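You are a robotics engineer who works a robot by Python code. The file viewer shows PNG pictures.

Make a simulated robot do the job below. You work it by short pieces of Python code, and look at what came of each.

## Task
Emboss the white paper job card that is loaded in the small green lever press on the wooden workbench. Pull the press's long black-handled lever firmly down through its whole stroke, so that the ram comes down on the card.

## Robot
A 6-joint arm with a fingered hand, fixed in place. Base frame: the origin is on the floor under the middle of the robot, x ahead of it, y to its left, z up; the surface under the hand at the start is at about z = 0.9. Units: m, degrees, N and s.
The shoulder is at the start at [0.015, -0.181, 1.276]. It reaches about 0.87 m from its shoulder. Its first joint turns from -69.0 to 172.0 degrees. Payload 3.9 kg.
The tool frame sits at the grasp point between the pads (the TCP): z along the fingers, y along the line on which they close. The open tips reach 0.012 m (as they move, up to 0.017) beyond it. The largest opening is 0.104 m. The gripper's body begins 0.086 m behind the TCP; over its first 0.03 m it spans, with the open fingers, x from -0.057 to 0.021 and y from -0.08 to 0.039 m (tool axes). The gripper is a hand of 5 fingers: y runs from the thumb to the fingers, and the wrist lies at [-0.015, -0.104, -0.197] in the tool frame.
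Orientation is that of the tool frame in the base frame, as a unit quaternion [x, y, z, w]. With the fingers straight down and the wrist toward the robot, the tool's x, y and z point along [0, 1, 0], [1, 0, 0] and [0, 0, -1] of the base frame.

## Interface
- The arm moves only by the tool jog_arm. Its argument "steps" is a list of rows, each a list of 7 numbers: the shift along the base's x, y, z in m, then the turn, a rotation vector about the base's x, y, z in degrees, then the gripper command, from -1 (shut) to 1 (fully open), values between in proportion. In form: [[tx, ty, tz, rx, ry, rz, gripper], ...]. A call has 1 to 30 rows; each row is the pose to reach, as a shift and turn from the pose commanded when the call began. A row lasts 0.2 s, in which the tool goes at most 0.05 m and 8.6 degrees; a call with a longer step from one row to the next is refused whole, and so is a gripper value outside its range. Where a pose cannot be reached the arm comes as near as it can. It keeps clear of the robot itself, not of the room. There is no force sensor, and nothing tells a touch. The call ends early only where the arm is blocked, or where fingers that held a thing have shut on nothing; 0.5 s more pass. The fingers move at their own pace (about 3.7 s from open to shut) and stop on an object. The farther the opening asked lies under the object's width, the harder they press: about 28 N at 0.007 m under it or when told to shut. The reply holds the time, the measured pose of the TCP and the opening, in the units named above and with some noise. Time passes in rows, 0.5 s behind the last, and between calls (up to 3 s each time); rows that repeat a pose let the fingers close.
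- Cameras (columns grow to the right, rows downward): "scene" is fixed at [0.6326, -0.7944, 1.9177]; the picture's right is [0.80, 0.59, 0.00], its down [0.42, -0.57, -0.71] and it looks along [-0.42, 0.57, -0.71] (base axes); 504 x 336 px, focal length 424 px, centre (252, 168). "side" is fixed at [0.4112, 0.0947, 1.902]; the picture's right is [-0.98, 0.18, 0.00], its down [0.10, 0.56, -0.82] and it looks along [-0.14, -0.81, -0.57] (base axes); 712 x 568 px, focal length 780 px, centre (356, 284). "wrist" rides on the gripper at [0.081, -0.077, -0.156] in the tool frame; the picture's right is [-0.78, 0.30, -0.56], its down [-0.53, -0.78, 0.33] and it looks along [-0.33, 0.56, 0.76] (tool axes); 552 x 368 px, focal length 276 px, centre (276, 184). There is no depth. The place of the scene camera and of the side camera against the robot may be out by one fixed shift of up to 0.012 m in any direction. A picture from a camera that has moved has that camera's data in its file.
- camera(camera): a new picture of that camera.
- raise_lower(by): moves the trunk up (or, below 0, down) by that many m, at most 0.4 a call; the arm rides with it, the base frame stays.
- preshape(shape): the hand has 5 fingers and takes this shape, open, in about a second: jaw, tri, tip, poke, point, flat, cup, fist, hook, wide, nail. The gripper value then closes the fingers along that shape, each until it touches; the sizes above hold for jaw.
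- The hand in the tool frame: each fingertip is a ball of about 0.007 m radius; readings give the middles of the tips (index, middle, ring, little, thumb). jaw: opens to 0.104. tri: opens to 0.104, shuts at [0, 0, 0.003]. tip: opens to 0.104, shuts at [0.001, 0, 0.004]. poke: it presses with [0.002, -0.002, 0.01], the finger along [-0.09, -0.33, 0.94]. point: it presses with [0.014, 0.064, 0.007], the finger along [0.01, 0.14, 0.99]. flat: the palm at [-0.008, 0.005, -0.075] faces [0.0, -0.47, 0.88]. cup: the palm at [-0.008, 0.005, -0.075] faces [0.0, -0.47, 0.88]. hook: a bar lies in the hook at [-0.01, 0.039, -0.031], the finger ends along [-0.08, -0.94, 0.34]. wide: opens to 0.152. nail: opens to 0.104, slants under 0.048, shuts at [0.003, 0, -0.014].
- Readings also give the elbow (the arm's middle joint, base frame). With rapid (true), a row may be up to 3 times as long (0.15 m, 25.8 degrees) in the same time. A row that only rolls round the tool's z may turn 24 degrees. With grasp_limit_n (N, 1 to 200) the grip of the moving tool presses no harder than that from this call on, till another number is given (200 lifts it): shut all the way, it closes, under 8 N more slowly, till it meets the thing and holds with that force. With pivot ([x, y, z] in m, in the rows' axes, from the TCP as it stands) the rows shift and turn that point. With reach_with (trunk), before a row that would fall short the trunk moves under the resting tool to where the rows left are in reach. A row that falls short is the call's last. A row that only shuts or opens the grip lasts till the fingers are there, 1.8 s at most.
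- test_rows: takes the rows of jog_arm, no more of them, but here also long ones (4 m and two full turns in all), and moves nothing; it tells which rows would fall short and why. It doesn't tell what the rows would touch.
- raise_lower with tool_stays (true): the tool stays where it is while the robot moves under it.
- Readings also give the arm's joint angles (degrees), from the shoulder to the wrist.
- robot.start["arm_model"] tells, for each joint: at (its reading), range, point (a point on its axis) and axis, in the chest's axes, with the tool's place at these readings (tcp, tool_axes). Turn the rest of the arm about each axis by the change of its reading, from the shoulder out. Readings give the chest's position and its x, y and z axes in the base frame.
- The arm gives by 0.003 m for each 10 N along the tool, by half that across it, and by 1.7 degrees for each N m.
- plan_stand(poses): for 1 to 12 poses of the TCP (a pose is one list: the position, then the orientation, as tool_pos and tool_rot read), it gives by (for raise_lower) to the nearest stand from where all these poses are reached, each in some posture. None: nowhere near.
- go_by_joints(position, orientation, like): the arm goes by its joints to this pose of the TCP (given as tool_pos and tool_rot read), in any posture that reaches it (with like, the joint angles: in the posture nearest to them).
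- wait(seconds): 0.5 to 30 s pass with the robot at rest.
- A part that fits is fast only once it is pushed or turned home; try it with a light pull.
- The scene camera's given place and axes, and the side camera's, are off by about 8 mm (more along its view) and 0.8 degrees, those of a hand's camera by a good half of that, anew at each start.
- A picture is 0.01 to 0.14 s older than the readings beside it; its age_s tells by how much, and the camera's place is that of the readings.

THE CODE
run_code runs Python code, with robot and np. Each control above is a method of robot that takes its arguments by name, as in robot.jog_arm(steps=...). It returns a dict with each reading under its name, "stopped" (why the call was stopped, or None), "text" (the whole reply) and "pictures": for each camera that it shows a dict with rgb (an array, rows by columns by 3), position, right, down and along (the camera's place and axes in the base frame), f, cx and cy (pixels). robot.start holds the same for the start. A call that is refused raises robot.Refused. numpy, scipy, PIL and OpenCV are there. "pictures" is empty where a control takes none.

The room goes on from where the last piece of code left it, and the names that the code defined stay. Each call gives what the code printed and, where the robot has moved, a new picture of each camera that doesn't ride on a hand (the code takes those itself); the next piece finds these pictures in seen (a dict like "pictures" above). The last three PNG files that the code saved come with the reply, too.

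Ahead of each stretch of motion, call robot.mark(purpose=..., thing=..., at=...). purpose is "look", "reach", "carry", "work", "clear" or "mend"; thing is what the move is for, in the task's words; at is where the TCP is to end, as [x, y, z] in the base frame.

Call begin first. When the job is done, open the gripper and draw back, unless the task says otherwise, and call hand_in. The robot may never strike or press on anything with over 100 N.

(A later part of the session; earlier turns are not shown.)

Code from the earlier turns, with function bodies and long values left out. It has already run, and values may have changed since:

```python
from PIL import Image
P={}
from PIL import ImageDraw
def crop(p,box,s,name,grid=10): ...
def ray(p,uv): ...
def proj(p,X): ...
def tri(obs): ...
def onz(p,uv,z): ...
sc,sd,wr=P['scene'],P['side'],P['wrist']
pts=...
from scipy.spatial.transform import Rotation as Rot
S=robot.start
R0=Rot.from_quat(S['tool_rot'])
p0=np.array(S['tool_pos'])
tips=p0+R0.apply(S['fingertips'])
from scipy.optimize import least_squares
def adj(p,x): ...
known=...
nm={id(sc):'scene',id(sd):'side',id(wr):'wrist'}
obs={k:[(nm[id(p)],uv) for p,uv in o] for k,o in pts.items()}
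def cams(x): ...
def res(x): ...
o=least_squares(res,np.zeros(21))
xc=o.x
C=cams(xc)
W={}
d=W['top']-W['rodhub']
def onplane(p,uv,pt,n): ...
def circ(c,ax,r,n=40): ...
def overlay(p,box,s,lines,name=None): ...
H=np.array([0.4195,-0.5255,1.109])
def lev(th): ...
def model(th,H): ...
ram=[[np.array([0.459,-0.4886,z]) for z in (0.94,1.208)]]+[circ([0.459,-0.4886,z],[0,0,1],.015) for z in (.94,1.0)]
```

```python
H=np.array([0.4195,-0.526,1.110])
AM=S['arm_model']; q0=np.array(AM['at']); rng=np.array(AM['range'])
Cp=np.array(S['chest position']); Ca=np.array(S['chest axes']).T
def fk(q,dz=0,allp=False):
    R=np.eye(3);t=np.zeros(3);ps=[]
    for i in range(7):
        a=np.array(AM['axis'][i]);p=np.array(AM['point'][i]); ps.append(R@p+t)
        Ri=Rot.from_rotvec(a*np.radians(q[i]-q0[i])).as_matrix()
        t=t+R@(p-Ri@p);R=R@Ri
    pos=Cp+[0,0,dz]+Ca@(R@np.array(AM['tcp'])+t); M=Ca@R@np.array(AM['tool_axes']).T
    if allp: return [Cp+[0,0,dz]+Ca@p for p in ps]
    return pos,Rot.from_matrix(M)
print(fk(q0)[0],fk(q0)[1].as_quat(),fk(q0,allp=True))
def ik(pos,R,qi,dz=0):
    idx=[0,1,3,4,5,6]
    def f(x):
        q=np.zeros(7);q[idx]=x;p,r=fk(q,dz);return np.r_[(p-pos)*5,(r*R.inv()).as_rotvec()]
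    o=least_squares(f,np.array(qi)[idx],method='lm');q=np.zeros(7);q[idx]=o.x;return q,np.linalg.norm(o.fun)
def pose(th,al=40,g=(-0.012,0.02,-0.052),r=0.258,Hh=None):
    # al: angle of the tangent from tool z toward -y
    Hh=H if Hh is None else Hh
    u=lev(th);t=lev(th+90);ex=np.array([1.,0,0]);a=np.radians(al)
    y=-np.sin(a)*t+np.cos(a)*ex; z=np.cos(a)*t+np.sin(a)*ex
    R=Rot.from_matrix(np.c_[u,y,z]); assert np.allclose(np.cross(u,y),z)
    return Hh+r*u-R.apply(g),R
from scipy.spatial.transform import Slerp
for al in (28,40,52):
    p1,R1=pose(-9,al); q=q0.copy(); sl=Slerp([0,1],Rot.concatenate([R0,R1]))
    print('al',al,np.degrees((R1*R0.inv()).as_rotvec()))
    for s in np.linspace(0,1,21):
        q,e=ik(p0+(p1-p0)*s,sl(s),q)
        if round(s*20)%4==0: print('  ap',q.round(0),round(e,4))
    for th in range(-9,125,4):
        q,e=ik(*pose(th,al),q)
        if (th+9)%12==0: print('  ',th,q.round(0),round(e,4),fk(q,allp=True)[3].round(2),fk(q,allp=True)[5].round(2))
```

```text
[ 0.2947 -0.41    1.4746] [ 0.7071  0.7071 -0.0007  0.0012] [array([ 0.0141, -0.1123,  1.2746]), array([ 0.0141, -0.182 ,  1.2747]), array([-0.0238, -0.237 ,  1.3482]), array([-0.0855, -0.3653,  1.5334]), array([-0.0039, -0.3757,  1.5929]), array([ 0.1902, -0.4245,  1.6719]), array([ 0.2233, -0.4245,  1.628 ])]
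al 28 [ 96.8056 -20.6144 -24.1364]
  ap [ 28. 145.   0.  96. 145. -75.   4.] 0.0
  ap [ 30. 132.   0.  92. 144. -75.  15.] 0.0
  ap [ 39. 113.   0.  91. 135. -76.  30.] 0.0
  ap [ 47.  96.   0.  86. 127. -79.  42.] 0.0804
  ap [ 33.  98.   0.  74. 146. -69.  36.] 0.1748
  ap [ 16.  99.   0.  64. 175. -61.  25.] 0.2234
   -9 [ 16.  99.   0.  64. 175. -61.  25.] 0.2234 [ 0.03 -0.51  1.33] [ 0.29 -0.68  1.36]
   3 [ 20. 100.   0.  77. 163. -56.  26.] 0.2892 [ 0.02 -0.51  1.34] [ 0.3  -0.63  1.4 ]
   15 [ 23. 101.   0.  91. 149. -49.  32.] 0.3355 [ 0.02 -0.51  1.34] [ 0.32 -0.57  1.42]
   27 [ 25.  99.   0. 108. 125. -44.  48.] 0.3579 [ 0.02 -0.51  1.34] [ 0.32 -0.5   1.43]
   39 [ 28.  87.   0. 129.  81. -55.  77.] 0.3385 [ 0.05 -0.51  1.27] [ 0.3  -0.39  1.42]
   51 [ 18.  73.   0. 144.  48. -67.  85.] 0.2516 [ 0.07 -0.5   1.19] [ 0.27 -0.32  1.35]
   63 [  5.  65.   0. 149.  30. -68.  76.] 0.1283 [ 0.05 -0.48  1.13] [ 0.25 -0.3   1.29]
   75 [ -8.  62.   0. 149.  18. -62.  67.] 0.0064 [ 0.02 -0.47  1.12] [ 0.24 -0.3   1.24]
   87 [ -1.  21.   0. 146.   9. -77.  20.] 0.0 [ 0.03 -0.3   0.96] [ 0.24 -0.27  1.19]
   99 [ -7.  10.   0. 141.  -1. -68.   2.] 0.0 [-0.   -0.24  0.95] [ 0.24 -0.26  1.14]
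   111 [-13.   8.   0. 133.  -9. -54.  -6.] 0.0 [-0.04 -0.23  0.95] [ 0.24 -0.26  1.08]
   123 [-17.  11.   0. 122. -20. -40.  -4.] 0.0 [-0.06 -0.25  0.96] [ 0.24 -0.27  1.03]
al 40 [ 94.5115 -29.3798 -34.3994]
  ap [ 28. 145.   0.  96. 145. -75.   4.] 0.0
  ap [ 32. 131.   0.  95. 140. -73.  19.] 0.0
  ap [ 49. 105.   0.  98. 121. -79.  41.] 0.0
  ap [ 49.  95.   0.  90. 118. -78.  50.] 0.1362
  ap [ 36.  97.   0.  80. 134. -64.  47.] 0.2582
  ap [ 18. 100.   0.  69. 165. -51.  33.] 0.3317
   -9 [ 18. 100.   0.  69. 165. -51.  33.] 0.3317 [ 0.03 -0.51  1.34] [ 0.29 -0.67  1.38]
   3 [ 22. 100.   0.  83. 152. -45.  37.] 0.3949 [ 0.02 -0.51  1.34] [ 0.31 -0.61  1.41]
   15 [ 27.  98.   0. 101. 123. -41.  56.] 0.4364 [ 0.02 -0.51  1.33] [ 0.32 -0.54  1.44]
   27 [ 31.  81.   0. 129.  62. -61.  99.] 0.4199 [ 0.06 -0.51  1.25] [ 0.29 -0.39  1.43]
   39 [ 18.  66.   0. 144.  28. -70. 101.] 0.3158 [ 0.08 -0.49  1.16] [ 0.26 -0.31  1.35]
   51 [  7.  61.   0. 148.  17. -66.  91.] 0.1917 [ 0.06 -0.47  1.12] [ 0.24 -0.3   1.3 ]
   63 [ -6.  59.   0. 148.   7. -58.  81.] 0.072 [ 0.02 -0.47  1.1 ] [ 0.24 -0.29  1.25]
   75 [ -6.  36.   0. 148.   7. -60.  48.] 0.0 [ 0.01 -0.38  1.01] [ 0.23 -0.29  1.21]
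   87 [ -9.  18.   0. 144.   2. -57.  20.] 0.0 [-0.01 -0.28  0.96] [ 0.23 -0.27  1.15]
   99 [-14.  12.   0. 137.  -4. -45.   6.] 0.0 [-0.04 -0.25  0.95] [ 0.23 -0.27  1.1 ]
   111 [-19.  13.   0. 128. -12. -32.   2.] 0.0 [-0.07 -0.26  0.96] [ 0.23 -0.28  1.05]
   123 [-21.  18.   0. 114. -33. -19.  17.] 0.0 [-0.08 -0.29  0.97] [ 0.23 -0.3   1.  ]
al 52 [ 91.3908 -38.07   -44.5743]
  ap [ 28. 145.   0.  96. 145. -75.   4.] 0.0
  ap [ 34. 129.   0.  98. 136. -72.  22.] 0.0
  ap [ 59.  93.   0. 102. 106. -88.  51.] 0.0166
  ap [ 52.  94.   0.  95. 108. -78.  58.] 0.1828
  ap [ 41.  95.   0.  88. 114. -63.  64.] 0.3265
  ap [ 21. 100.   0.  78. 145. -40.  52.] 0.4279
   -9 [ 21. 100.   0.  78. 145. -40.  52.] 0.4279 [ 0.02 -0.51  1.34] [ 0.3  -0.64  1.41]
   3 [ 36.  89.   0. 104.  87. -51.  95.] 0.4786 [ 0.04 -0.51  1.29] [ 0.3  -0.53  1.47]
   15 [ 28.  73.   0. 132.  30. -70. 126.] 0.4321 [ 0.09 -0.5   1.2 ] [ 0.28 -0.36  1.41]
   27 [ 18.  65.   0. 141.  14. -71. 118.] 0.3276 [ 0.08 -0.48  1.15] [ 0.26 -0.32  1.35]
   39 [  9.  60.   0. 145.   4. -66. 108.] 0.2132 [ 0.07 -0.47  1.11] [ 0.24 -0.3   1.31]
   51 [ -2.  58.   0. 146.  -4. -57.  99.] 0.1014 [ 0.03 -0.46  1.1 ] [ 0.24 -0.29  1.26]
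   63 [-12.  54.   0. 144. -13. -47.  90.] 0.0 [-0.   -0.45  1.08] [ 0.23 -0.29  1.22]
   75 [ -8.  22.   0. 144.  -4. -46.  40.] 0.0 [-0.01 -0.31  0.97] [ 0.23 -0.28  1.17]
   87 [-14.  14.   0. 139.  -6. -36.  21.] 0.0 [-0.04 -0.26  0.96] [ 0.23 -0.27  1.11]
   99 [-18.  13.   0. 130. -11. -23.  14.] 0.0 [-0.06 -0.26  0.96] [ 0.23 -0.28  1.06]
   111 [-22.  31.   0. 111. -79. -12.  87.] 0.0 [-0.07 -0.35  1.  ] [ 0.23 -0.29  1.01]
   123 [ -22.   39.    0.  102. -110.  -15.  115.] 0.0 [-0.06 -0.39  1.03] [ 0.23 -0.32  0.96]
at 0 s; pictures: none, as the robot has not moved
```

```python
G=(-0.012,0.012,-0.055)
for dz in (-0.14,-0.18,-0.22):
  for al in (0,10,20):
    for name,qs in (('up',[45,125,0,90,140,-90,40]),('dn',[80,75,0,90,110,-100,60])):
        q=np.array(qs,float); out=[]
        for th in range(-9,125,4):
            q,e=ik(*pose(th,al,G),q,dz)
            if (th+9)%24==0: out.append(f"   {th} {q.round(0)} {e:.3f} el{fk(q,dz,True)[3].round(2)}")
        print(dz,al,name); print('\n'.join(out))
```

```text
12.] 0.000 el[-0.   -0.36  1.41]
   87 [  3. 140.   0. 141.  87. -29.  71.] 0.000 el[ 0.04 -0.39  1.39]
   111 [-20. 135.   0. 145.  42. -54.  93.] 0.000 el[ 0.13 -0.41  1.34]
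-0.14 0 dn
   -9 [  94.   62.    0.   46.  112. -103.   58.] 0.000 el[ 0.17 -0.48  1.17]
   15 [ 80.  64.   0.  79. 113. -99.  61.] 0.000 el[ 0.16 -0.48  1.14]
   39 [  71.   61.    0.  104.  104. -103.   63.] 0.000 el[ 0.18 -0.47  1.11]
   63 [  62.   50.    0.  125.   87. -115.   62.] 0.000 el[ 0.21 -0.44  1.06]
   87 [  50.   18.    0.  136.   36. -144.   28.] 0.000 el[ 0.27 -0.28  0.95]
   111 [  31.   -1.    0.  133.  -21. -122.  -25.] 0.000 el[ 0.21 -0.18  0.86]
-0.14 10 up
   -9 [ -8. 121.   0.  41. 213. -83.  23.] 0.000 el[ 0.07 -0.46  1.3 ]
   15 [ 14. 123.   0.  75. 185. -62.  19.] 0.000 el[ 0.   -0.46  1.32]
   39 [ 21. 128.   0. 103. 165. -44.  23.] 0.000 el[-0.03 -0.44  1.34]
   63 [ 19. 131.   0. 130. 123. -28.  48.] 0.000 el[-0.03 -0.43  1.35]
   87 [  4. 121.   0. 145.  61. -43.  82.] 0.000 el[ 0.03 -0.46  1.31]
   111 [-23. 122.   0. 146.  24. -62.  92.] 0.000 el[ 0.11 -0.46  1.28]
-0.14 10 dn
   -9 [ 79.  70.   0.  62. 118. -87.  63.] 0.000 el[ 0.13 -0.49  1.14]
   15 [ 70.  71.   0.  89. 113. -85.  64.] 0.000 el[ 0.12 -0.5   1.12]
   39 [ 63.  69.   0. 112. 101. -88.  65.] 0.000 el[ 0.13 -0.49  1.11]
   63 [  55.   57.    0.  132.   81. -102.   63.] 0.000 el[ 0.18 -0.46  1.05]
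   87 [  45.   20.    0.  142.   32. -133.   26.] 0.000 el[ 0.25 -0.3   0.93]
   111 [  25.    2.    0.  139.  -14. -113.  -21.] 0.000 el[ 0.18 -0.19  0.84]
-0.14 20 up
   -9 [ 11. 116.   0.  59. 191. -63.  30.] 0.000 el[ 0.02 -0.48  1.28]
   15 [ 29. 114.   0.  91. 159. -47.  38.] 0.000 el[-0.02 -0.48  1.27]
   39 [ 36. 107.   0. 119. 117. -43.  60.] 0.000 el[-0.02 -0.5   1.23]
   63 [ 28. 103.   0. 138.  81. -48.  74.] 0.000 el[ 0.01 -0.51  1.21]
   87 [  3. 106.   0. 148.  42. -54.  85.] 0.000 el[ 0.04 -0.5   1.23]
   111 [-28. 111.   0. 146.   7. -66.  90.] 0.000 el[ 0.1  -0.49  1.23]
-0.14 20 dn
   -9 [ 65.  78.   0.  74. 121. -71.  67.] 0.000 el[ 0.09 -0.51  1.13]
   15 [ 57.  83.   0.  98. 114. -66.  67.] 0.000 el[ 0.06 -0.51  1.14]
   39 [ 50.  84.   0. 120.  99. -65.  69.] 0.000 el[ 0.06 -0.51  1.14]
   63 [ 45.  67.   0. 138.  73. -86.  67.] 0.000 el[ 0.13 -0.49  1.06]
   87 [  38.   23.    0.  146.   27. -121.   26.] 0.000 el[ 0.22 -0.31  0.91]
   111 [  17.    6.    0.  143.   -7. -101.  -15.] 0.000 el[ 0.13 -0.22  0.83]
-0.18 0 up
   -9 [ -40.  128.    0.    0.  247. -108.   38.] 0.035 el[ 0.17 -0.44  1.23]
   15 [ -3. 134.   0.  52. 205. -86.  14.] 0.000 el[ 0.06 -0.42  1.32]
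   39 [  9. 140.   0.  83. 187. -65.   8.] 0.000 el[ 0.01 -0.39  1.35]
   63 [ 11. 152.   0. 109. 175. -43.   7.] 0.000 el[-0.01 -0.34  1.39]
   87 [  6. 157.   0. 135. 122. -20.  46.] 0.000 el[ 0.02 -0.31  1.4 ]
   111 [-12. 139.   0. 145.  52. -50.  87.] 0.000 el[ 0.1  -0.4   1.33]
-0.18 0 dn
   -9 [ 115.   56.    0.   31.   93. -109.   54.] 0.000 el[ 0.17 -0.45  1.2 ]
   15 [  93.   56.    0.   72.  103. -108.   64.] 0.000 el[ 0.2  -0.46  1.13]
   39 [  83.   52.    0.   98.   98. -113.   66.] 0.000 el[ 0.22 -0.44  1.09]
   63 [  72.   43.    0.  119.   86. -125.   63.] 0.000 el[ 0.25 -0.41  1.04]
   87 [  59.   16.    0.  132.   36. -149.   28.] 0.000 el[ 0.3  -0.27  0.95]
   111 [  40.   -1.    0.  131.  -23. -129.  -28.] 0.000 el[ 0.24 -0.18  0.85]
-0.18 10 up
   -9 [-15. 126.   0.  30. 220. -89.  28.] 0.000 el[ 0.1  -0.45  1.28]
   15 [  8. 130.   0.  66. 194. -68.  18.] 0.000 el[ 0.02 -0.43  1.31]
   39 [ 17. 137.   0.  94. 178. -50.  15.] 0.000 el[-0.02 -0.41  1.34]
   63 [ 16. 148.   0. 119. 161. -29.  19.] 0.000 el[-0.03 -0.36  1.37]
   87 [  9. 132.   0. 143.  73. -36.  78.] 0.000 el[ 0.01 -0.43  1.32]
   111 [-14. 124.   0. 147.  34. -60.  87.] 0.000 el[ 0.09 -0.46  1.27]
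-0.18 10 dn
   -9 [ 95.  62.   0.  56. 104. -96.  66.] 0.000 el[ 0.17 -0.47  1.14]
   15 [ 85.  61.   0.  83. 102. -97.  68.] 0.000 el[ 0.18 -0.47  1.11]
   39 [  77.   57.    0.  106.   94. -103.   68.] 0.000 el[ 0.2  -0.46  1.08]
   63 [  66.   47.    0.  127.   79. -116.   62.] 0.000 el[ 0.23 -0.42  1.03]
   87 [  54.   18.    0.  138.   32. -140.   26.] 0.000 el[ 0.28 -0.29  0.93]
   111 [  34.    2.    0.  138.  -15. -121.  -23.] 0.000 el[ 0.22 -0.19  0.83]
-0.18 20 up
   -9 [  3. 123.   0.  50. 201. -68.  30.] 0.000 el[ 0.04 -0.46  1.28]
   15 [ 19. 127.   0.  80. 180. -51.  27.] 0.000 el[-0.02 -0.45  1.29]
   39 [ 24. 132.   0. 107. 160. -35.  31.] 0.000 el[-0.05 -0.43  1.31]
   63 [ 24. 125.   0. 134.  98. -30.  70.] 0.000 el[-0.03 -0.45  1.28]
   87 [  9. 115.   0. 147.  52. -48.  85.] 0.000 el[ 0.02 -0.48  1.24]
   111 [-18. 110.   0. 148.  17. -66.  83.] 0.000 el[ 0.08 -0.49  1.19]
-0.18 20 dn
   -9 [ 84.  67.   0.  69. 104. -84.  73.] 0.000 el[ 0.14 -0.49  1.11]
   15 [ 77.  66.   0.  93.  98. -86.  73.] 0.000 el[ 0.15 -0.49  1.09]
   39 [ 70.  62.   0. 114.  88. -92.  71.] 0.000 el[ 0.17 -0.47  1.07]
   63 [  60.   51.    0.  133.   71. -106.   63.] 0.000 el[ 0.21 -0.44  1.01]
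   87 [  48.   21.    0.  143.   28. -129.   25.] 0.000 el[ 0.26 -0.3   0.9 ]
   111 [  26.    6.    0.  143.   -6. -110.  -16.] 0.000 el[ 0.18 -0.22  0.81]
-0.22 0 up
   -9 [ -36.  129.    0.    0.  244. -105.   41.] 0.090 el[ 0.16 -0.44  1.21]
   15 [ -55.  138.    0.  -35.  251. -119.   47.] 0.000 el[ 0.23 -0.4   1.17]
   39 [ -71.  145.    0.  -66.  251. -128.   50.] 0.000 el[ 0.28 -0.37  1.11]
   63 [ -84.  155.    0.  -89.  237. -139.   42.] 0.000 el[ 0.32 -0.32  1.05]
   87 [-100.  171.    0. -102.  195. -143.    8.] 0.000 el[ 0.33 -0.23  0.96]
   111 [-123.  181.    0. -108.  159. -124.  -25.] 0.000 el[ 0.27 -0.18  0.85]
-0.22 0 dn
   -9 [ 127.   52.    0.   22.   82. -109.   53.] 0.050 el[ 0.16 -0.44  1.2 ]
   15 [ 105.   49.    0.   62.   93. -115.   63.] 0.000 el[ 0.22 -0.43  1.14]
   39 [  93.   45.    0.   90.   92. -121.   66.] 0.000 el[ 0.25 -0.41  1.09]
   63 [  81.   36.    0.  113.   82. -134.   63.] 0.000 el[ 0.28 -0.38  1.04]
   87 [  67.   14.    0.  128.   34. -154.   26.] 0.000 el[ 0.32 -0.26  0.95]
   111 [  48.   -1.    0.  129.  -24. -134.  -30.] 0.000 el[ 0.28 -0.18  0.85]
-0.22 10 up
   -9 [ -33.  131.    0.    1.  236. -100.   41.] 0.001 el[ 0.16 -0.43  1.22]
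   15 [ -63.  136.    0.  -49.  252. -113.   54.] 0.000 el[ 0.24 -0.41  1.13]
   39 [ -75.  144.    0.  -75.  248. -122.   52.] 0.000 el[ 0.28 -0.38  1.09]
   63 [ -88.  154.    0.  -96.  233. -132.   42.] 0.000 el[ 0.31 -0.33  1.03]
   87 [-104.  170.    0. -109.  195. -136.    9.] 0.000 el[ 0.32 -0.24  0.94]
   111 [-128.  179.    0. -115.  165. -117.  -22.] 0.000 el[ 0.25 -0.19  0.82]
-0.22 10 dn
   -9 [ 112.   55.    0.   43.   88. -102.   64.] 0.000 el[ 0.18 -0.45  1.15]
   15 [  98.   53.    0.   75.   91. -106.   68.] 0.000 el[ 0.21 -0.44  1.11]
   39 [  88.   48.    0.  100.   87. -114.   68.] 0.000 el[ 0.24 -0.43  1.07]
   63 [  76.   39.    0.  121.   75. -126.   61.] 0.000 el[ 0.27 -0.39  1.02]
   87 [  63.   16.    0.  134.   31. -145.   24.] 0.000 el[ 0.31 -0.27  0.93]
   111 [  43.    2.    0.  136.  -16. -128.  -25.] 0.000 el[ 0.26 -0.19  0.83]
-0.22 20 up
   -9 [ -5. 129.   0.  38. 209. -75.  33.] 0.000 el[ 0.06 -0.44  1.26]
   15 [ 13. 134.   0.  70. 190. -57.  24.] 0.000 el[-0.   -0.42  1.29]
   39 [ 20. 141.   0.  97. 176. -40.  21.] 0.000 el[-0.04 -0.39  1.31]
   63 [ 20. 149.   0. 123. 150. -20.  32.] 0.000 el[-0.05 -0.35  1.33]
   87 [ 14. 126.   0. 144.  62. -40.  84.] 0.000 el[ 0.   -0.45  1.25]
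   111 [ -8. 113.   0. 149.  28. -64.  79.] 0.000 el[ 0.06 -0.49  1.18]
-0.22 20 dn
   -9 [100.  59.   0.  61.  90. -93.  73.] 0.000 el[ 0.18 -0.46  1.11]
   15 [ 91.  56.   0.  86.  87. -98.  73.] 0.000 el[ 0.2  -0.46  1.08]
   39 [  82.   51.    0.  108.   81. -106.   70.] 0.000 el[ 0.23 -0.44  1.05]
   63 [  71.   41.    0.  127.   68. -118.   61.] 0.000 el[ 0.26 -0.4   1.  ]
   87 [  57.   18.    0.  139.   28. -135.   23.] 0.000 el[ 0.29 -0.28  0.91]
   111 [  36.    6.    0.  142.   -6. -118.  -18.] 0.000 el[ 0.23 -0.22  0.8 ]
at 0 s; pictures: none, as the robot has not moved
```

```python
AX=np.array(AM['axis']);PT=np.array(AM['point'])
def rotm(a,d):
    t=np.radians(d);K=np.array([[0,-a[2],a[1]],[a[2],0,-a[0]],[-a[1],a[0],0]]);return np.eye(3)+np.sin(t)*K+(1-np.cos(t))*K@K
AXn=np.array([a/np.linalg.norm(a) if np.linalg.norm(a)>0 else a for a in AX])
TA=Rot.from_matrix(np.array(AM['tool_axes']).T).as_matrix(); Wc=PT[5]; wt=TA.T@(Wc-np.array(AM['tcp'])); print(wt)
def solve_cs(A,B,Cc):
    r=np.hypot(A,B)
    if abs(Cc)>r: return []
    b=np.arctan2(B,A);d=np.arccos(Cc/r);return [(np.degrees(b+s*d),np.degrees(min(d,np.pi-d))) for s in (1,-1)]
def sub(a,v,h,c): # h.(R(a,t)v)=c
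    par=a*(a@v);return solve_cs(h@(v-par),h@np.cross(a,v),c-h@par)
def ang(a,u,v):
    u=u-a*(a@u);v=v-a*(a@v);return np.degrees(np.arctan2(a@np.cross(u,v),u@v))
def wrap(x,c=0): return (x-c+180)%360-180+c
def aik(pos,R,dz=0):
    M=Ca.T@R.as_matrix(); p=Ca.T@(pos-Cp-[0,0,dz]+np.array([0.0006,0.004,0.0016])); w=p+M@wt; Sh=PT[1]; v=w-Sh
    e=PT[3]-Sh;f=Wc-PT[3];out=[]
    for d4,_ in sub(AXn[3],f,e,(v@v-e@e-f@f)/2):
        if not -10<wrap(q0[3]+d4)<165: continue
        R4=rotm(AXn[3],d4);v0=e+R4@f
        for b,(d2,sg) in enumerate(sub(AXn[1],v0,AXn[0],AXn[0]@v)):
            R2=rotm(AXn[1],d2);d1=ang(AXn[0],R2@v0,v);Ra=rotm(AXn[0],d1)@R2@R4;Rw=Ra.T@M@TA.T;k=Rw@AXn[6]
            for fl,(d6,sw) in enumerate(sub(AXn[5],AXn[6],AXn[4],AXn[4]@k)):
                R6=rotm(AXn[5],d6);d5=ang(AXn[4],R6@AXn[6],k);R7=(rotm(AXn[4],d5)@R6).T@Rw;d7=ang(AXn[6],AXn[5],R7@AXn[5])
                q=q0+[d1,d2,0,d4,d5,d6,d7];q=wrap(q,rng.mean(1))
                m=np.minimum(q-rng[:,0],rng[:,1]-q);m[2]=99
                out.append(dict(q=q,b=b,fl=int(q[5]>0),m=m.min(),j=int(m.argmin())+1,sg=sg,sw=sw))
    return out
for o in aik(p0,R0): print(o)
def fmap(dz,b,fl,als=range(-30,121,10),g=G):
    print('dz',dz,'b',b,'fl',fl); print('     '+''.join(f'{t:7d}' for t in range(-9,124,12)))
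    for al in als:
        s=f'{al:5d}'
        for th in range(-9,124,12):
            o=[x for x in aik(*pose(th,al,g),dz) if x['b']==b and x['fl']==fl]
            if not o: s+='      .'
            elif o[0]['m']<0: s+=f"     j{o[0]['j']}"
            else: s+=f" {o[0]['m']:3.0f}/{o[0]['sg']:2.0f}"
        print(s)
for dz in (0.07,0,-0.07):
    for b in (0,1): fmap(dz,b,0)
```

```text
100      .      .   5/26     j2     j2     j2     j2     j6     j6     j6     j1     j1
  110      .  13/26     j2     j2     j2     j2     j2     j6     j6     j6     j1     j1
  120  16/29   1/42     j2     j2     j2     j2     j2     j6     j6     j6     j1      .
dz 0.07 b 1 fl 0
          -9      3     15     27     39     51     63     75     87     99    111    123
  -30      .     j6     j6   6/29  10/30   8/35   2/43     j6     j6     j6     j6   3/84
  -20      .   6/26  18/21  25/17  32/17  29/24  20/34   7/48     j6     j6     j6  12/83
  -10  12/24   8/15      .      .      .      .  16/22  11/40   9/56   4/69  10/77  22/80
    0     j5      .      .      .      .      .      .   5/33   4/52   7/66  12/74  20/77
   10      .      .      .      .      .      .      .   1/26   1/49   5/63  11/71  20/74
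   20      .      .      .      .      .      .      .     j4     j4   5/61  12/68  21/71
   30      .      .      .      .      .      .      .     j4   0/49   6/61  14/66  24/68
   40      .      .      .      .      .      .      .     j4   2/53  10/61  18/65  29/66
   50      .      .      .      .      .      .     j4     j4   6/57  14/63  24/65  35/65
   60      .      .      .      .      .      .     j4   4/54  11/62  20/65  31/66  27/65
   70      .      .      .      .      .     j4   2/53   8/62  17/67  27/68  20/67     j5
   80      .      .      .      .     j4   1/51   6/63  14/69  24/70  13/70   2/68     j5
   90      .      .      .   1/28   1/50   5/64  12/71  21/74  12/73   0/72     j5     j5
  100      .      .   5/26   4/48   5/63  10/72  18/76  16/77   1/76     j7     j5     j5
  110      .  13/26   9/44   8/60  11/71  16/78  22/80   5/80     j7     j7     j5     j7
  120  11/29  12/42  14/56  14/68  17/77  23/82  13/83     j7     j7     j5     j5      .
dz 0 b 0 fl 0
          -9      3     15     27     39     51     63     75     87     99    111    123
  -30      .     j6  12/34     j5     j5     j5     j5     j2     j2     j2     j2     j2
  -20      .  11/29   5/26     j5     j5     j5     j5     j2     j2     j2     j2     j2
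  -10  12/26  11/20     j5     j5  10/11  16/18  14/29     j2     j2     j2     j2     j2
    0  17/15      .      .      .      .      .  12/13   5/33     j2     j2     j2     j2
   10      .      .      .      .      .      .      .   0/23     j2     j2     j2     j2
   20      .      .      .      .      .      .      .     j4     j2     j2     j2     j2
   30      .      .      .      .      .      .      .     j4     j2     j2     j2     j2
   40      .      .      .      .      .      .      .     j4     j2     j2     j2     j2
   50      .      .      .      .      .      .      .     j4     j2     j2     j2     j1
   60      .      .      .      .      .      .     j4     j2     j2     j2     j2     j1
   70      .      .      .      .      .     j4     j2     j2     j2     j2     j1     j1
   80      .      .      .      .     j4     j2     j2     j2     j6     j6     j1     j1
   90      .      .      .     j4     j2     j2     j2     j6     j6     j6     j1     j1
  100      .      .   6/28     j2     j2     j2     j2     j6     j6     j6     j1     j1
  110   6/19  11/31     j2     j2     j2     j2     j2     j6     j6     j6     j1     j1
  120  11/35     j2     j2     j2     j2     j2     j2     j6     j6     j6     j1     j1
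dz 0 b 1 fl 0
          -9      3     15     27     39     51     63     75     87     99    111    123
  -30      .     j6     j6     j6     j6     j6     j6     j6     j6     j6     j6     j6
  -20      .   0/29   9/26  14/25  15/27  13/31   7/39     j6     j6     j6     j6     j6
  -10   8/26  20/20  21/15  24/11  34/11  27/18  18/29  12/42   1/55     j6     j6   9/78
    0  10/15      .      .      .      .      .  12/13   6/33   2/50   2/62   5/71  11/74
   10      .      .      .      .      .      .      .   0/23     j4     j4   3/66  10/69
   20      .      .      .      .      .      .      .     j4     j4     j4   3/62  10/65
   30      .      .      .      .      .      .      .     j4     j4     j4   4/59  12/61
   40      .      .      .      .      .      .      .     j4     j4   0/52   8/57  16/58
   50      .      .      .      .      .      .      .     j4     j4   4/54  12/57  22/57
   60      .      .      .      .      .      .     j4     j4   1/53   9/57  18/58  28/57
   70      .      .      .      .      .     j4     j4     j4   6/59  15/60  25/60  31/58
   80      .      .      .      .     j4     j4     j4   5/62  12/64  22/64  22/62   6/59
   90      .      .      .     j4     j4     j4   3/66  10/69  19/69  17/67   5/64     j5
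  100      .      .   6/28   2/45   1/59   4/69   9/73  17/74  17/72   4/69     j7     j5
  110  18/19  15/31   9/45   6/58   6/69  10/76  16/78  21/77   5/75     j7     j5     j5
  120   9/35  11/45  14/56  12/67  12/76  16/80  22/81  11/80     j7     j7     j5     j5
dz -0.07 b 0 fl 0
          -9      3     15     27     39     51     63     75     87     99    111    123
  -30      .      .   5/39   5/40     j5     j5     j5     j2     j2     j2     j2     j2
  -20      .   6/34  12/34     j5     j5     j5     j5     j2     j2     j2     j2     j2
  -10   9/30  18/28   2/27     j5     j5     j5   3/39     j2     j2     j2     j2     j2
    0  23/22   1/19     j5     j5  10/17  17/22  13/30     j2     j2     j2     j2     j2
   10     j5      .      .      .      .      .  10/16   3/31     j2     j2     j2     j2
   20      .      .      .      .      .      .      .     j4     j2     j2     j2     j2
   30      .      .      .      .      .      .      .     j4     j4     j2     j2     j2
   40      .      .      .      .      .      .      .     j4     j4     j2     j2     j2
   50      .      .      .      .      .      .      .     j4     j4     j2     j2     j2
   60      .      .      .      .      .      .     j4     j4     j2     j2     j2     j1
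   70      .      .      .      .      .     j4     j4     j2     j2     j2     j2     j1
   80      .      .      .      .     j4     j2     j2     j2     j6     j6     j6     j1
   90      .      .     j7   2/31     j2     j2     j2     j2     j6     j6     j6     j1
  100     j7   3/26   4/36     j2     j2     j2     j2     j6     j6     j6     j6     j1
  110   6/33   4/40     j2     j2     j2     j2     j2     j6     j6     j6     j6     j1
  120   4/43     j2     j2     j2     j2     j2     j2     j6     j6     j6     j6     j1
dz -0.07 b 1 fl 0
          -9      3     15     27     39     51     63     75     87     99    111    123
  -30      .      .     j6     j6     j6     j6     j6     j6     j6     j6     j6     j6
  -20      .     j6     j6   0/34   0/36     j6     j6     j6     j6     j6     j6     j6
  -10     j6   9/28  13/27  15/27  15/28  12/32   7/39     j6     j6     j6     j6     j6
    0  21/22  27/19  31/16  35/15  36/17  26/22  16/30   9/40   4/51     j6     j6   4/71
   10  16/10      .      .      .      .      .  10/16   3/31     j4     j4     j4   2/65
   20      .      .      .      .      .      .      .     j4     j4     j4     j4   2/58
   30      .      .      .      .      .      .      .     j4     j4     j4     j4   3/51
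   40      .      .      .      .      .      .      .     j4     j4     j4     j4   6/47
   50      .      .      .      .      .      .      .     j4     j4     j4   2/45  11/45
   60      .      .      .      .      .      .     j4     j4     j4     j4   7/47  16/45
   70      .      .      .      .      .     j4     j4     j4     j4   5/51  13/49  23/47
   80      .      .      .      .     j4     j4     j4     j4   3/57  11/55  20/53  30/50
   90      .      .   8/15   2/31     j4     j4     j4   3/64   9/63  18/60  24/56  12/53
  100  25/18  17/26  10/36   4/48   1/58   0/66   3/70   8/70  16/67  20/64   7/60     j5
  110  13/33  13/40  13/49   7/59   5/68   6/74   9/76  15/74  21/71   6/67     j7     j5
  120   9/43  12/50  17/59  13/68  11/75  12/79  16/80  22/78   9/74     j7     j7     j5
at 0 s; pictures: none, as the robot has not moved
```

```python
G=(-0.017,0.013,-0.053)
def alf(th): return float(np.interp(th,[-9,45,95],[-14,-14,-3]))
for dz in (0.0,0.04,0.07):
    print(dz)
    for th in list(range(-9,124,12)):
        o=[x for x in aik(*pose(th,alf(th),G),dz) if x['b']==1 and x['fl']==0]
        if o: o=o[0];ps=fk(o['q'],dz,True); print(th,round(alf(th)),o['q'].round(0),round(o['m']),round(o['sg']),ps[3].round(2),ps[4].round(2),ps[5].round(2))
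        else: print(th,None)
def pl(p,R): return [float(v) for v in np.r_[p,R.as_quat()]]
r=robot.plan_stand(poses=[pl(*pose(th,alf(th),G)) for th in range(-9,124,12)]); print(r['text'])
for th in (75,87,99,111,123):
    print(th,robot.plan_stand(poses=[pl(*pose(th,alf(th),G))])['text'])
for z in (1.05,1.1,1.15): print([onz(C['scene'],uv,z).round(3) for uv in [(167,135),(235,173),(258,173),(298,135),(290,120)]])
```

```text
0.0
-9 -14 [  81.   65.    0.   29.  125. -119.   38.] -4 30 [ 0.16 -0.48  1.28] [ 0.2  -0.57  1.29] [ 0.33 -0.74  1.33]
3 -14 [  61.   71.    0.   59.  138. -104.   40.] 11 25 [ 0.12 -0.49  1.24] [ 0.18 -0.57  1.29] [ 0.34 -0.68  1.38]
15 -14 [ 51.  75.   0.  77. 138. -96.  39.] 19 21 [ 0.1  -0.5   1.24] [ 0.16 -0.55  1.3 ] [ 0.34 -0.62  1.41]
27 -14 [ 46.  78.   0.  91. 134. -90.  40.] 25 19 [ 0.08 -0.51  1.25] [ 0.16 -0.53  1.31] [ 0.34 -0.57  1.42]
39 -14 [ 43.  79.   0. 104. 125. -88.  43.] 27 20 [ 0.08 -0.51  1.25] [ 0.15 -0.51  1.31] [ 0.34 -0.51  1.43]
51 -13 [ 41.  77.   0. 115. 114. -88.  47.] 27 24 [ 0.08 -0.5   1.24] [ 0.16 -0.49  1.3 ] [ 0.33 -0.45  1.43]
63 -10 [ 37.  73.   0. 126. 100. -91.  51.] 18 31 [ 0.09 -0.5   1.22] [ 0.17 -0.47  1.28] [ 0.32 -0.4   1.41]
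75 -7 [ 33.  66.   0. 134.  83. -99.  52.] 10 41 [ 0.11 -0.48  1.17] [ 0.18 -0.44  1.24] [ 0.31 -0.35  1.38]
87 -5 [  26.   56.    0.  140.   62. -108.   44.] 4 54 [ 0.12 -0.46  1.12] [ 0.18 -0.41  1.18] [ 0.3  -0.33  1.34]
99 -3 [  16.   45.    0.  141.   38. -113.   28.] 2 66 [ 0.11 -0.41  1.06] [ 0.18 -0.38  1.12] [ 0.29 -0.31  1.29]
111 -3 [   8.   35.    0.  138.   14. -109.    9.] 6 74 [ 0.08 -0.37  1.01] [ 0.16 -0.34  1.06] [ 0.29 -0.31  1.23]
123 -3 [  1.  29.   0. 132.  -3. -98.  -3.] 12 77 [ 0.04 -0.34  0.99] [ 0.13 -0.32  1.02] [ 0.28 -0.31  1.18]
0.04
-9 -14 [  70.   66.    0.   33.  134. -116.   35.] -1 28 [ 0.15 -0.49  1.29] [ 0.2  -0.57  1.31] [ 0.33 -0.74  1.34]
3 -14 [  49.   73.    0.   62.  144. -100.   34.] 15 22 [ 0.1  -0.5   1.27] [ 0.17 -0.57  1.31] [ 0.34 -0.68  1.38]
15 -14 [ 38.  80.   0.  80. 145. -89.  30.] 19 16 [ 0.07 -0.51  1.29] [ 0.15 -0.55  1.34] [ 0.34 -0.62  1.41]
27 -14 [ 30.  87.   0.  94. 143. -79.  28.] 21 10 [ 0.05 -0.51  1.32] [ 0.13 -0.54  1.36] [ 0.34 -0.56  1.42]
39 -14 [ 28.  89.   0. 106. 133. -74.  33.] 31 10 [ 0.04 -0.51  1.32] [ 0.13 -0.51  1.37] [ 0.34 -0.5   1.43]
51 -13 [ 28.  86.   0. 118. 117. -74.  41.] 26 16 [ 0.05 -0.51  1.31] [ 0.14 -0.49  1.35] [ 0.34 -0.44  1.43]
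63 -10 [ 28.  79.   0. 128.  98. -80.  49.] 16 26 [ 0.07 -0.51  1.27] [ 0.15 -0.47  1.32] [ 0.33 -0.39  1.41]
75 -7 [ 25.  68.   0. 135.  79. -92.  51.] 9 40 [ 0.09 -0.49  1.21] [ 0.17 -0.44  1.26] [ 0.32 -0.35  1.39]
87 -5 [  18.   55.    0.  139.   57. -103.   42.] 5 55 [ 0.1  -0.45  1.14] [ 0.17 -0.41  1.2 ] [ 0.31 -0.33  1.34]
99 -3 [  10.   42.    0.  139.   32. -107.   25.] 5 67 [ 0.08 -0.4   1.08] [ 0.16 -0.37  1.13] [ 0.3  -0.32  1.29]
111 -3 [   3.   32.    0.  135.   10. -102.    7.] 9 75 [ 0.05 -0.36  1.03] [ 0.14 -0.33  1.08] [ 0.29 -0.31  1.23]
123 -3 [ -3.  26.   0. 128.  -7. -90.  -3.] 16 79 [ 0.03 -0.33  1.02] [ 0.12 -0.31  1.04] [ 0.29 -0.31  1.18]
0.07
-9 -14 [  64.   67.    0.   34.  137. -115.   31.] 0 28 [ 0.14 -0.49  1.31] [ 0.19 -0.57  1.32] [ 0.33 -0.74  1.34]
3 -14 [ 42.  75.   0.  63. 148. -98.  28.] 16 21 [ 0.09 -0.5   1.3 ] [ 0.16 -0.57  1.33] [ 0.34 -0.67  1.38]
15 -14 [ 28.  84.   0.  81. 151. -84.  23.] 13 12 [ 0.06 -0.51  1.33] [ 0.14 -0.56  1.37] [ 0.34 -0.61  1.4 ]
27 None
39 None
51 -13 [ 18.  93.   0. 119. 120. -63.  36.] 25 9 [ 0.04 -0.51  1.37] [ 0.13 -0.49  1.4 ] [ 0.34 -0.44  1.43]
63 -10 [ 21.  81.   0. 129.  96. -73.  48.] 15 24 [ 0.06 -0.51  1.31] [ 0.15 -0.47  1.34] [ 0.33 -0.39  1.42]
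75 -7 [ 19.  68.   0. 135.  75. -88.  49.] 9 40 [ 0.08 -0.49  1.23] [ 0.16 -0.44  1.28] [ 0.32 -0.35  1.39]
87 -5 [  13.   53.    0.  138.   52. -100.   40.] 6 56 [ 0.09 -0.45  1.16] [ 0.16 -0.41  1.21] [ 0.31 -0.33  1.34]
99 -3 [   6.   40.    0.  137.   28. -102.   22.] 7 68 [ 0.07 -0.39  1.09] [ 0.15 -0.36  1.14] [ 0.3  -0.32  1.29]
111 -3 [ -0.  29.   0. 132.   7. -96.   6.] 12 76 [ 0.04 -0.34  1.06] [ 0.13 -0.32  1.09] [ 0.29 -0.31  1.23]
123 -3 [ -4.  23.   0. 124.  -9. -85.  -3.] 20 80 [ 0.02 -0.31  1.04] [ 0.11 -0.3   1.06] [ 0.29 -0.31  1.18]
by: None
75 by: 0.0
87 by: 0.0
99 by: 0.0
111 by: 0.0
123 by: -0.1
[array([-0.171, -0.154,  1.05 ]), array([ 0.099, -0.158,  1.05 ]), array([ 0.151, -0.119,  1.05 ]), array([0.155, 0.086, 1.05 ]), array([0.095, 0.133, 1.05 ])]
[array([-0.125, -0.191,  1.1  ]), array([ 0.129, -0.195,  1.1  ]), array([ 0.179, -0.159,  1.1  ]), array([0.182, 0.034, 1.1  ]), array([0.126, 0.079, 1.1  ])]
[array([-0.078, -0.228,  1.15 ]), array([ 0.16 , -0.232,  1.15 ]), array([ 0.207, -0.198,  1.15 ]), array([ 0.21 , -0.017,  1.15 ]), array([0.157, 0.025, 1.15 ])]
at 0 s; pictures: scene, side
```

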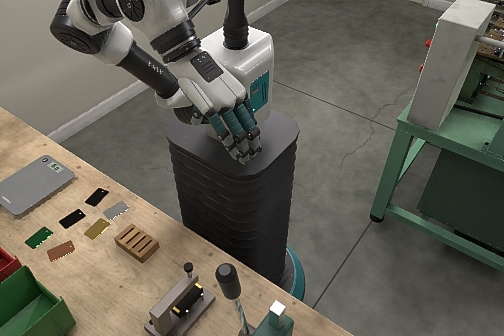

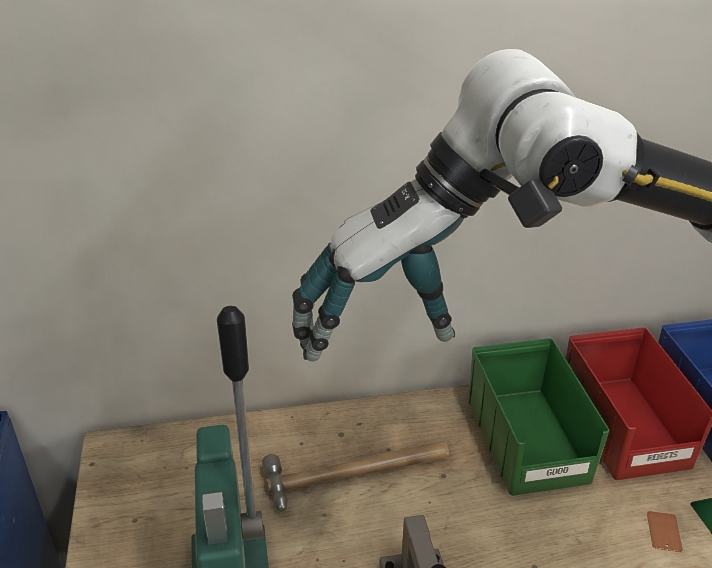

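```python
def sol(p,R,dz):
    o=[x for x in aik(p,R,dz) if x['b']==1 and x['fl']==0]
    return o[0] if o else None
for dz in (0,0.03,0.05):
  for al in (-8,-4,0,4):
    s=[]
    for up in (0,0.06,0.12,0.15):
        p,R=pose(-9,al,(-0.017,0.02,-0.045),r=0.258+up);o=sol(p,R,dz)
        s.append(None if o is None else (o['q'].round(0).astype(int).tolist(),round(o['sg'])))
    print(dz,al,s)
handpts=np.array([[x,y,z] for x in (-0.059,0.02) for y,z in [(0.074,-0.04),(0.05,-0.003),(0.02,-0.003),(0.005,-0.07),(-0.05,-0.11),(0.04,-0.1)]]+[[-0.06,-0.07,-0.15],[-0.085,-0.104,-0.197]])
top=H+0.3*lev(-9)
for dz,al,up in ((0,-2,0.13),(0.04,-4,0.13)):
    p,R=pose(-9,al,(-0.017,0.02,-0.045),r=0.258+up);q1=sol(p,R,dz)['q']
    for s in np.linspace(0,1,11):
        pp,RR=fk(q0+(q1-q0)*s,dz);X=pp+RR.apply(handpts)
        print(round(s,1),pp.round(3),'lowest',X[:,2].min().round(3),'near',np.linalg.norm(X-top,axis=1).min().round(3))
```

```text
0 -8 [([67, 70, 0, 42, 137, -107, 40], 25), None, None, None]
0 -4 [([56, 75, 0, 51, 144, -97, 39], 21), ([84, 68, 0, 37, 122, -110, 46], 27), None, None]
0 0 [([45, 80, 0, 58, 152, -87, 37], 15), ([74, 72, 0, 47, 130, -100, 48], 23), None, None]
0 4 [([30, 88, 0, 64, 166, -76, 30], 7), ([64, 76, 0, 54, 136, -91, 48], 19), ([96, 67, 0, 38, 108, -107, 51], 28), None]
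0.03 -8 [([59, 71, 0, 44, 142, -104, 36], 23), ([87, 67, 0, 29, 119, -117, 40], 28), None, None]
0.03 -4 [([47, 76, 0, 52, 150, -94, 34], 19), ([73, 71, 0, 42, 131, -105, 43], 24), None, None]
0.03 0 [([35, 82, 0, 59, 160, -84, 30], 13), ([62, 75, 0, 51, 139, -96, 43], 20), ([94, 67, 0, 34, 112, -111, 47], 28), None]
0.03 4 [None, ([51, 80, 0, 58, 146, -86, 42], 15), ([83, 70, 0, 45, 120, -102, 51], 24), ([101, 66, 0, 33, 104, -110, 49], 29)]
0.05 -8 [([54, 72, 0, 45, 145, -103, 33], 23), ([79, 68, 0, 33, 126, -114, 39], 27), None, None]
0.05 -4 [([42, 77, 0, 53, 154, -93, 31], 18), ([66, 72, 0, 44, 136, -103, 41], 23), None, None]
0.05 0 [([29, 83, 0, 59, 164, -83, 25], 12), ([55, 77, 0, 52, 144, -93, 40], 19), ([85, 69, 0, 39, 120, -107, 47], 26), ([111, 64, 0, 18, 94, -117, 39], 30)]
0.05 4 [None, ([43, 83, 0, 59, 154, -83, 37], 13), ([74, 73, 0, 48, 128, -98, 49], 22), ([91, 68, 0, 39, 113, -106, 50], 26)]
Traceback (most recent call last):
  File "code11", line 15, in <module>
    p,R=pose(-9,al,(-0.017,0.02,-0.045),r=0.258+up);q1=sol(p,R,dz)['q']
                                                       ~~~~~~~~~~~^^^^^
TypeError: 'NoneType' object is not subscriptable
at 0 s; pictures: none, as the robot has not moved
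```

```python
for dz,al,up in ((0.04,14,0.13),):
    p,R=pose(-9,al,(-0.017,0.02,-0.045),r=0.258+up);o=sol(p,R,dz);q1=o['q'];print(o,p)
    for s in np.linspace(0,1,11):
        pp,RR=fk(q0+(q1-q0)*s,dz);X=pp+RR.apply(handpts)
        print(round(s,1),pp.round(3),'lowest',X[:,2].min().round(3),'near',np.linalg.norm(X-top,axis=1).min().round(3))
def alf(th): return float(np.interp(th,[-9,20,50,95],[-5,-17,-17,-4]))
for th in range(-9,124,8):
    o=sol(*pose(th,alf(th),G),0.04); print(th,o['q'].round(0),round(o['m']),round(o['sg']))
print(robot.plan_stand(poses=[pl(p,R)]+[pl(*pose(th,alf(th),G)) for th in range(-9,112,12)])['text'])
```

```text
{'q': array([ 61.0495,  80.9754,   0.    ,  61.7047, 133.5654, -80.0762,
        53.319 ]), 'b': 1, 'fl': 0, 'm': np.float64(30.43464806828706), 'j': 5, 'sg': np.float64(14.486142355006617), 'sw': np.float64(80.07906514236551)} [ 0.411  -0.5415  1.5176]
0.0 [ 0.295 -0.41   1.515] lowest 1.518 near 0.17
0.1 [ 0.296 -0.428  1.526] lowest 1.521 near 0.163
0.2 [ 0.298 -0.447  1.534] lowest 1.522 near 0.156
0.3 [ 0.301 -0.467  1.54 ] lowest 1.518 near 0.147
0.4 [ 0.306 -0.486  1.542] lowest 1.512 near 0.136
0.5 [ 0.313 -0.504  1.542] lowest 1.504 near 0.122
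0.6 [ 0.324 -0.52   1.54 ] lowest 1.494 near 0.107
0.7 [ 0.338 -0.533  1.536] lowest 1.484 near 0.09
0.8 [ 0.356 -0.543  1.53 ] lowest 1.47 near 0.072
0.9 [ 0.378 -0.548  1.524] lowest 1.438 near 0.061
1.0 [ 0.403 -0.547  1.519] lowest 1.409 near 0.06
-9 [ 46.  75.   0.  53. 151. -94.  33.] 13 20
-1 [ 42.  77.   0.  63. 151. -92.  31.] 13 18
7 [ 40.  79.   0.  71. 148. -91.  30.] 16 17
15 [ 40.  79.   0.  79. 144. -91.  31.] 20 17
23 [ 39.  80.   0.  87. 140. -90.  32.] 24 17
31 [ 36.  82.   0.  96. 135. -86.  33.] 29 16
39 [ 34.  82.   0. 104. 128. -84.  36.] 31 17
47 [ 34.  80.   0. 111. 120. -85.  41.] 30 21
55 [ 33.  77.   0. 119. 110. -85.  45.] 25 25
63 [ 31.  74.   0. 126.  99. -88.  48.] 18 30
71 [ 28.  68.   0. 132.  87. -93.  50.] 12 37
79 [ 24.  62.   0. 136.  73. -99.  48.] 8 46
87 [  19.   54.    0.  139.   58. -105.   41.] 5 55
95 [  13.   46.    0.  139.   41. -107.   31.] 5 64
103 [   8.   38.    0.  138.   24. -108.   18.] 6 71
111 [   4.   31.    0.  134.   10. -103.    7.] 10 76
119 [ -0.  27.   0. 130.  -2. -96.  -1.] 14 78
by: None
at 0 s; pictures: scene, side
```

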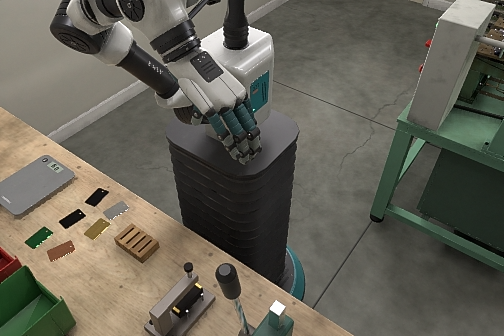

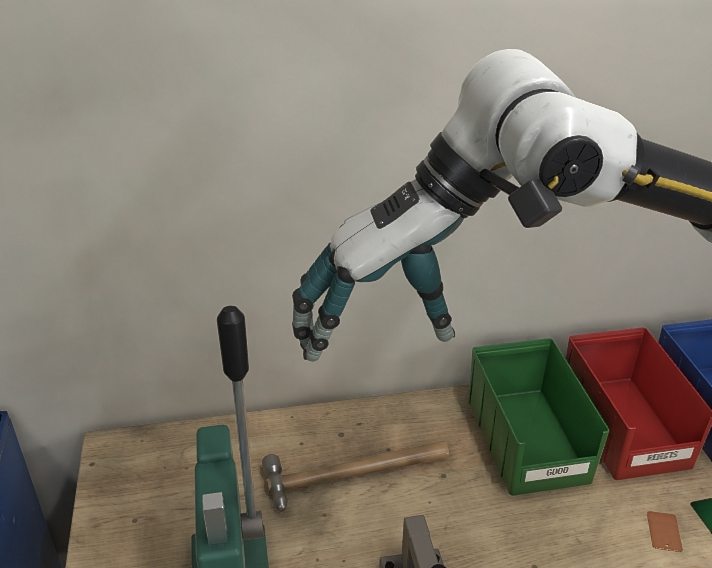

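```python
print(wt)
print('pre',robot.plan_stand(poses=[pl(p,R)])['text'])
for th in range(-9,112,12):
    print(th,[ (al,robot.plan_stand(poses=[pl(*pose(th,al,G))]).get('by')) for al in (round(alf(th)),-10,0,10)])
```

```text
[-0.015  -0.1044 -0.1973]
pre by: 0.0
-9 [(-5, None), (-10, None), (0, 0.0), (10, -0.1)]
3 [(-10, 0.0), (-10, 0.0), (0, 0.0), (10, -0.1)]
15 [(-15, 0.0), (-10, 0.0), (0, -0.1), (10, -0.1)]
27 [(-17, 0.0), (-10, 0.0), (0, -0.1), (10, -0.1)]
39 [(-17, 0.0), (-10, 0.0), (0, -0.1), (10, -0.1)]
51 [(-17, 0.0), (-10, 0.0), (0, -0.1), (10, -0.1)]
63 [(-13, 0.0), (-10, 0.0), (0, 0.0), (10, -0.1)]
75 [(-10, 0.0), (-10, 0.0), (0, 0.0), (10, 0.0)]
87 [(-6, 0.0), (-10, 0.0), (0, 0.0), (10, 0.0)]
99 [(-4, 0.0), (-10, 0.0), (0, 0.0), (10, 0.0)]
111 [(-4, 0.0), (-10, 0.0), (0, 0.0), (10, 0.0)]
at 0 s; pictures: scene, side
```

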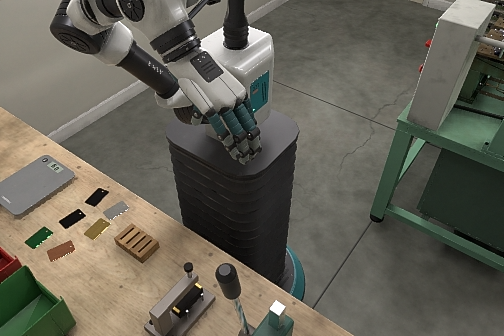

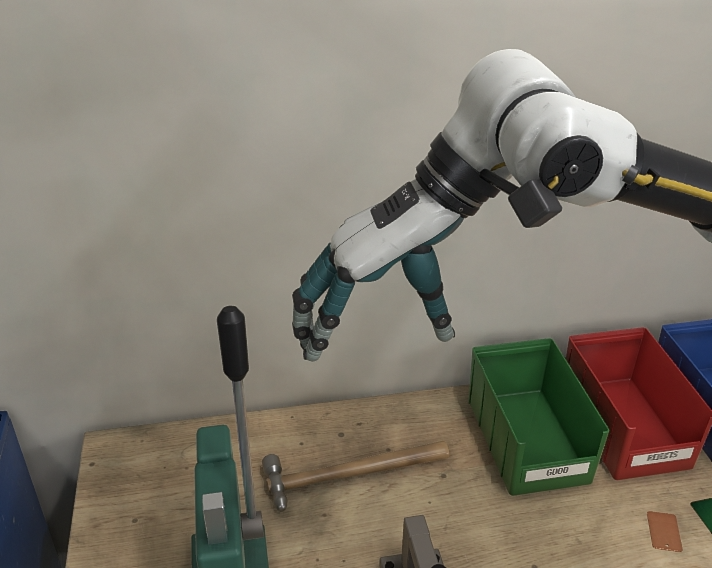

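```python
IDX=[0,1,3,4,5,6]; TCP0=np.array(AM['tcp'])
def fkJ(q,dz=0):
    R=np.eye(3);t=np.zeros(3);ps=[];ax=[]
    for i in IDX:
        ps.append(R@PT[i]+t);ax.append(R@AXn[i]);Ri=rotm(AXn[i],q[i]-q0[i]);t=t+R@(PT[i]-Ri@PT[i]);R=R@Ri
    p=R@TCP0+t;ax=np.array(ax);ps=np.array(ps)
    J=np.r_[Ca@np.cross(ax,p-ps).T,0.25*Ca@ax.T]
    return Cp+[0,0,dz]+Ca@p-np.array([0.0006,0.004,0.0016]),Ca@R@TA,J
def nik(p,R,qi,dz=0):
    q=np.array(qi,float);M=R.as_matrix()
    for it in range(60):
        pp,MM,J=fkJ(q,dz);e=np.r_[p-pp,0.25*Rot.from_matrix(M@MM.T).as_rotvec()]
        if np.linalg.norm(e)<1e-4:break
        d=np.degrees(np.linalg.solve(J.T@J+1e-4*np.eye(6),J.T@e));d*=min(1,8/np.abs(d).max());q[IDX]+=d
    m=np.minimum(q-rng[:,0],rng[:,1]-q);m[2]=99
    return dict(q=q,ok=np.linalg.norm(e)<3e-4,m=m.min(),j=int(m.argmin())+1,sv=np.linalg.svd(J)[1][-1]*1000,det=np.sign(np.linalg.det(J)))
print(nik(p0,R0,q0))
def seed(th): 
    T=[-9,15,39,63,87,111];Q=np.array([[70,70,0,55,125,-100,50],[60,68,0,85,125,-95,50],[55,65,0,105,110,-100,55],[45,55,0,130,85,-105,55],[30,20,0,140,35,-120,25],[10,5,0,135,-15,-100,-15]])
    return np.array([np.interp(th,T,Q[:,i]) for i in range(7)])
def fmap(dz,als):
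    print('dz',dz); print('     '+''.join(f'{t:7d}' for t in range(-9,124,12)))
    for al in als:
        s=f'{al:5d}'
        for th in range(-9,124,12):
            o=nik(*pose(th,al,G),seed(th),dz)
            if not o['ok']: s+='      .'
            elif o['m']<0: s+=f"  j{o['j']}{o['m']:3.0f}"
            else: s+=f" {o['m']:2.0f}/{o['sv']*o['det']:3.0f}"
        print(s)
for dz in (0.07,0.0,-0.07): fmap(dz,range(-25,45,5))
```

```text
{'q': array([ 28.1916, 146.2898,   0.    ,  96.3403, 145.5132, -74.921 ,
         3.6275]), 'ok': np.True_, 'm': np.float64(0.710167616328846), 'j': 2, 'sv': np.float64(85.65187855686321), 'det': np.float64(1.0)}
dz 0.07
          -9      3     15     27     39     51     63     75     87     99    111    123
  -25      .  j6 -3  8/-54 17/-51 22/-47 19/-48  7/-54  j6-13  j6-21  j6 -9  7/-102 18/-121
  -20      .  6/-46 18/-46 26/-37 34/-32 26/-35 16/-45  j6 -7  j6-17  j6 -4 12/-99 18/-117
  -15  j6 -1 15/-43 15/-34 15/-16 19/ -3 23/-17 14/-34  j6 -1  j6-12  1/-72 17/-96 18/-113
  -10 10/-33 10/-35  j5 -3      .      .      . 11/-21  6/-38  j6 -6  6/-71 18/-94 19/-109
   -5 10/-35  j5 -3      .      .      .      .      .  5/-34  j6 -0 12/-70 18/-93 19/-106
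    0  j5 -1      .      .      .      .      .      .  3/-31  6/-47 14/-70 19/-92 20/-103
    5  j5-23      .      .      .      .      .      .  1/-29  6/-47 13/-70 20/-92 22/-99
   10      .      .      .      .      .      .      .  0/-28  5/-49 12/-71 21/-93 23/-94
   15      .      .      .      .      .      .      .  j4 -0  4/-50 11/-72 21/-95 25/-86
   20      .      .      .      .      .      .      .  j4 -1  4/-53 11/-74 21/-98 27/-75
   25      .      .      .      .      .      .      .  j4 -1  4/-55 12/-77 22/-100 29/-59
   30      .      .      .      .      .      .      .  0/-38  5/-59 13/-80 23/-89 31/-39
   35      .      .      .      .      .      .      .  1/-42  6/-62 15/-83 25/-71 35/-16
   40      .      .      .      .      .      .  2/ -9  2/-46  8/-65 17/-83 28/-45 45/-17
dz 0.0
          -9      3     15     27     39     51     63     75     87     99    111    123
  -25      .  j6 -7  1/-58  6/-62  8/-62  5/-63  j6 -4  j6-20  j6-33  j6-20  j6 -4 12/-112
  -20      .  1/-44  9/-54 15/-54 17/-52 14/-52  3/-55  j6-14  j6-29  j6-16  0/-88 16/-108
  -15  j6 -2 10/-45 18/-47 25/-42 28/-39 24/-40 12/-45  j6 -9  j6-24  j6-12  5/-85 17/-104
  -10  9/-32 19/-42 22/-36 26/-26 35/-21 23/-25 13/-34  j6 -3  j6-19  j6 -8 10/-82 18/-100
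   -5 19/-35 15/-33 10/-15      .      .      . 10/-21  4/-34  j6-14  j6 -3 15/-79 18/-98
    0 12/-32  1/-14      .      .      .      .      .  2/-28  j6 -8  3/-57 16/-77 20/-96
    5  j5 -0      .      .      .      .      .      .  j4 -0  j6 -2  8/-56 14/-76 21/-95
   10      .      .      .      .      .      .      .  j4 -2  1/-36  6/-56 13/-75 21/-94
   15      .      .      .      .      .      .      .  j4 -3  j4 -0  5/-56 12/-75 21/-95
   20      .      .      .      .      .      .      .  j4 -4  j4 -1  4/-56 11/-75 21/-96
   25      .      .      .      .      .      .      .  j4 -5  j4 -2  4/-57 12/-76 22/-90
   30      .      .      .      .      .      .      .  j4 -5  j4 -2  4/-59 12/-77 23/-77
   35      .      .      .      .      .      .      .  j4 -4  j4 -1  5/-61 14/-77 25/-58
   40      .      .      .      .      .      .      .  j4 -4  0/-47  7/-62 16/-72 28/-33
dz -0.07
          -9      3     15     27     39     51     63     75     87     99    111    123
  -25      .  j6-14  j6 -7  j6 -4  j6 -5  j6 -8  j6-15  j6-28  j6-43  j6-30  j6-14  2/-104
  -20      .  j6 -6  j6 -0  2/-67  2/-71  j6 -2  j6-10  j6-23  j6-39  j6-27  j6-11  6/-99
  -15      .  2/-43  7/-57  9/-62  9/-63  5/-63  j6 -4  j6-19  j6-35  j6-24  j6 -7 10/-94
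  -10  3/-22 11/-46 15/-53 17/-54 17/-53 12/-53  3/-53  j6-14  j6-31  j6-20  j6 -3 14/-90
   -5 13/-33 19/-45 23/-46 26/-44 26/-42 21/-42 10/-44  j6 -8  j6-26  j6-16  1/-70 18/-86
    0 22/-36 28/-39 33/-36 37/-30 32/-28 21/-29 12/-34  j6 -2  j6-21  j6-11  6/-67 17/-83
    5 26/-34 25/-29 25/-19 25/ -5      . 17/ -9  8/-23  2/-29  j6-16  j6 -6  9/-64 15/-80
   10 19/-26 10/ -8      .      .      .      .      .  j4 -0  j6 -9  0/-46  7/-62 13/-78
   15  j5 -5      .      .      .      .      .      .  j4 -3  j6 -3  1/-45  6/-60 12/-76
   20      .      .      .      .      .      .      .  j4 -4  j4 -3  j4 -0  4/-59 11/-74
   25      .      .      .      .      .      .      .  j4 -6  j4 -4  j4 -1  4/-58 11/-73
   30      .      .      .      .      .      .      .  j4 -6  j4 -5  j4 -2  4/-57 12/-70
   35      .      .      .      .      .      .      .  j4 -7  j4 -5  j4 -2  4/-57 13/-65
   40      .      .      .      .      .      .      .  j4 -7  j4 -5  j4 -1  6/-56 15/-55
at 0 s; pictures: none, as the robot has not moved
```

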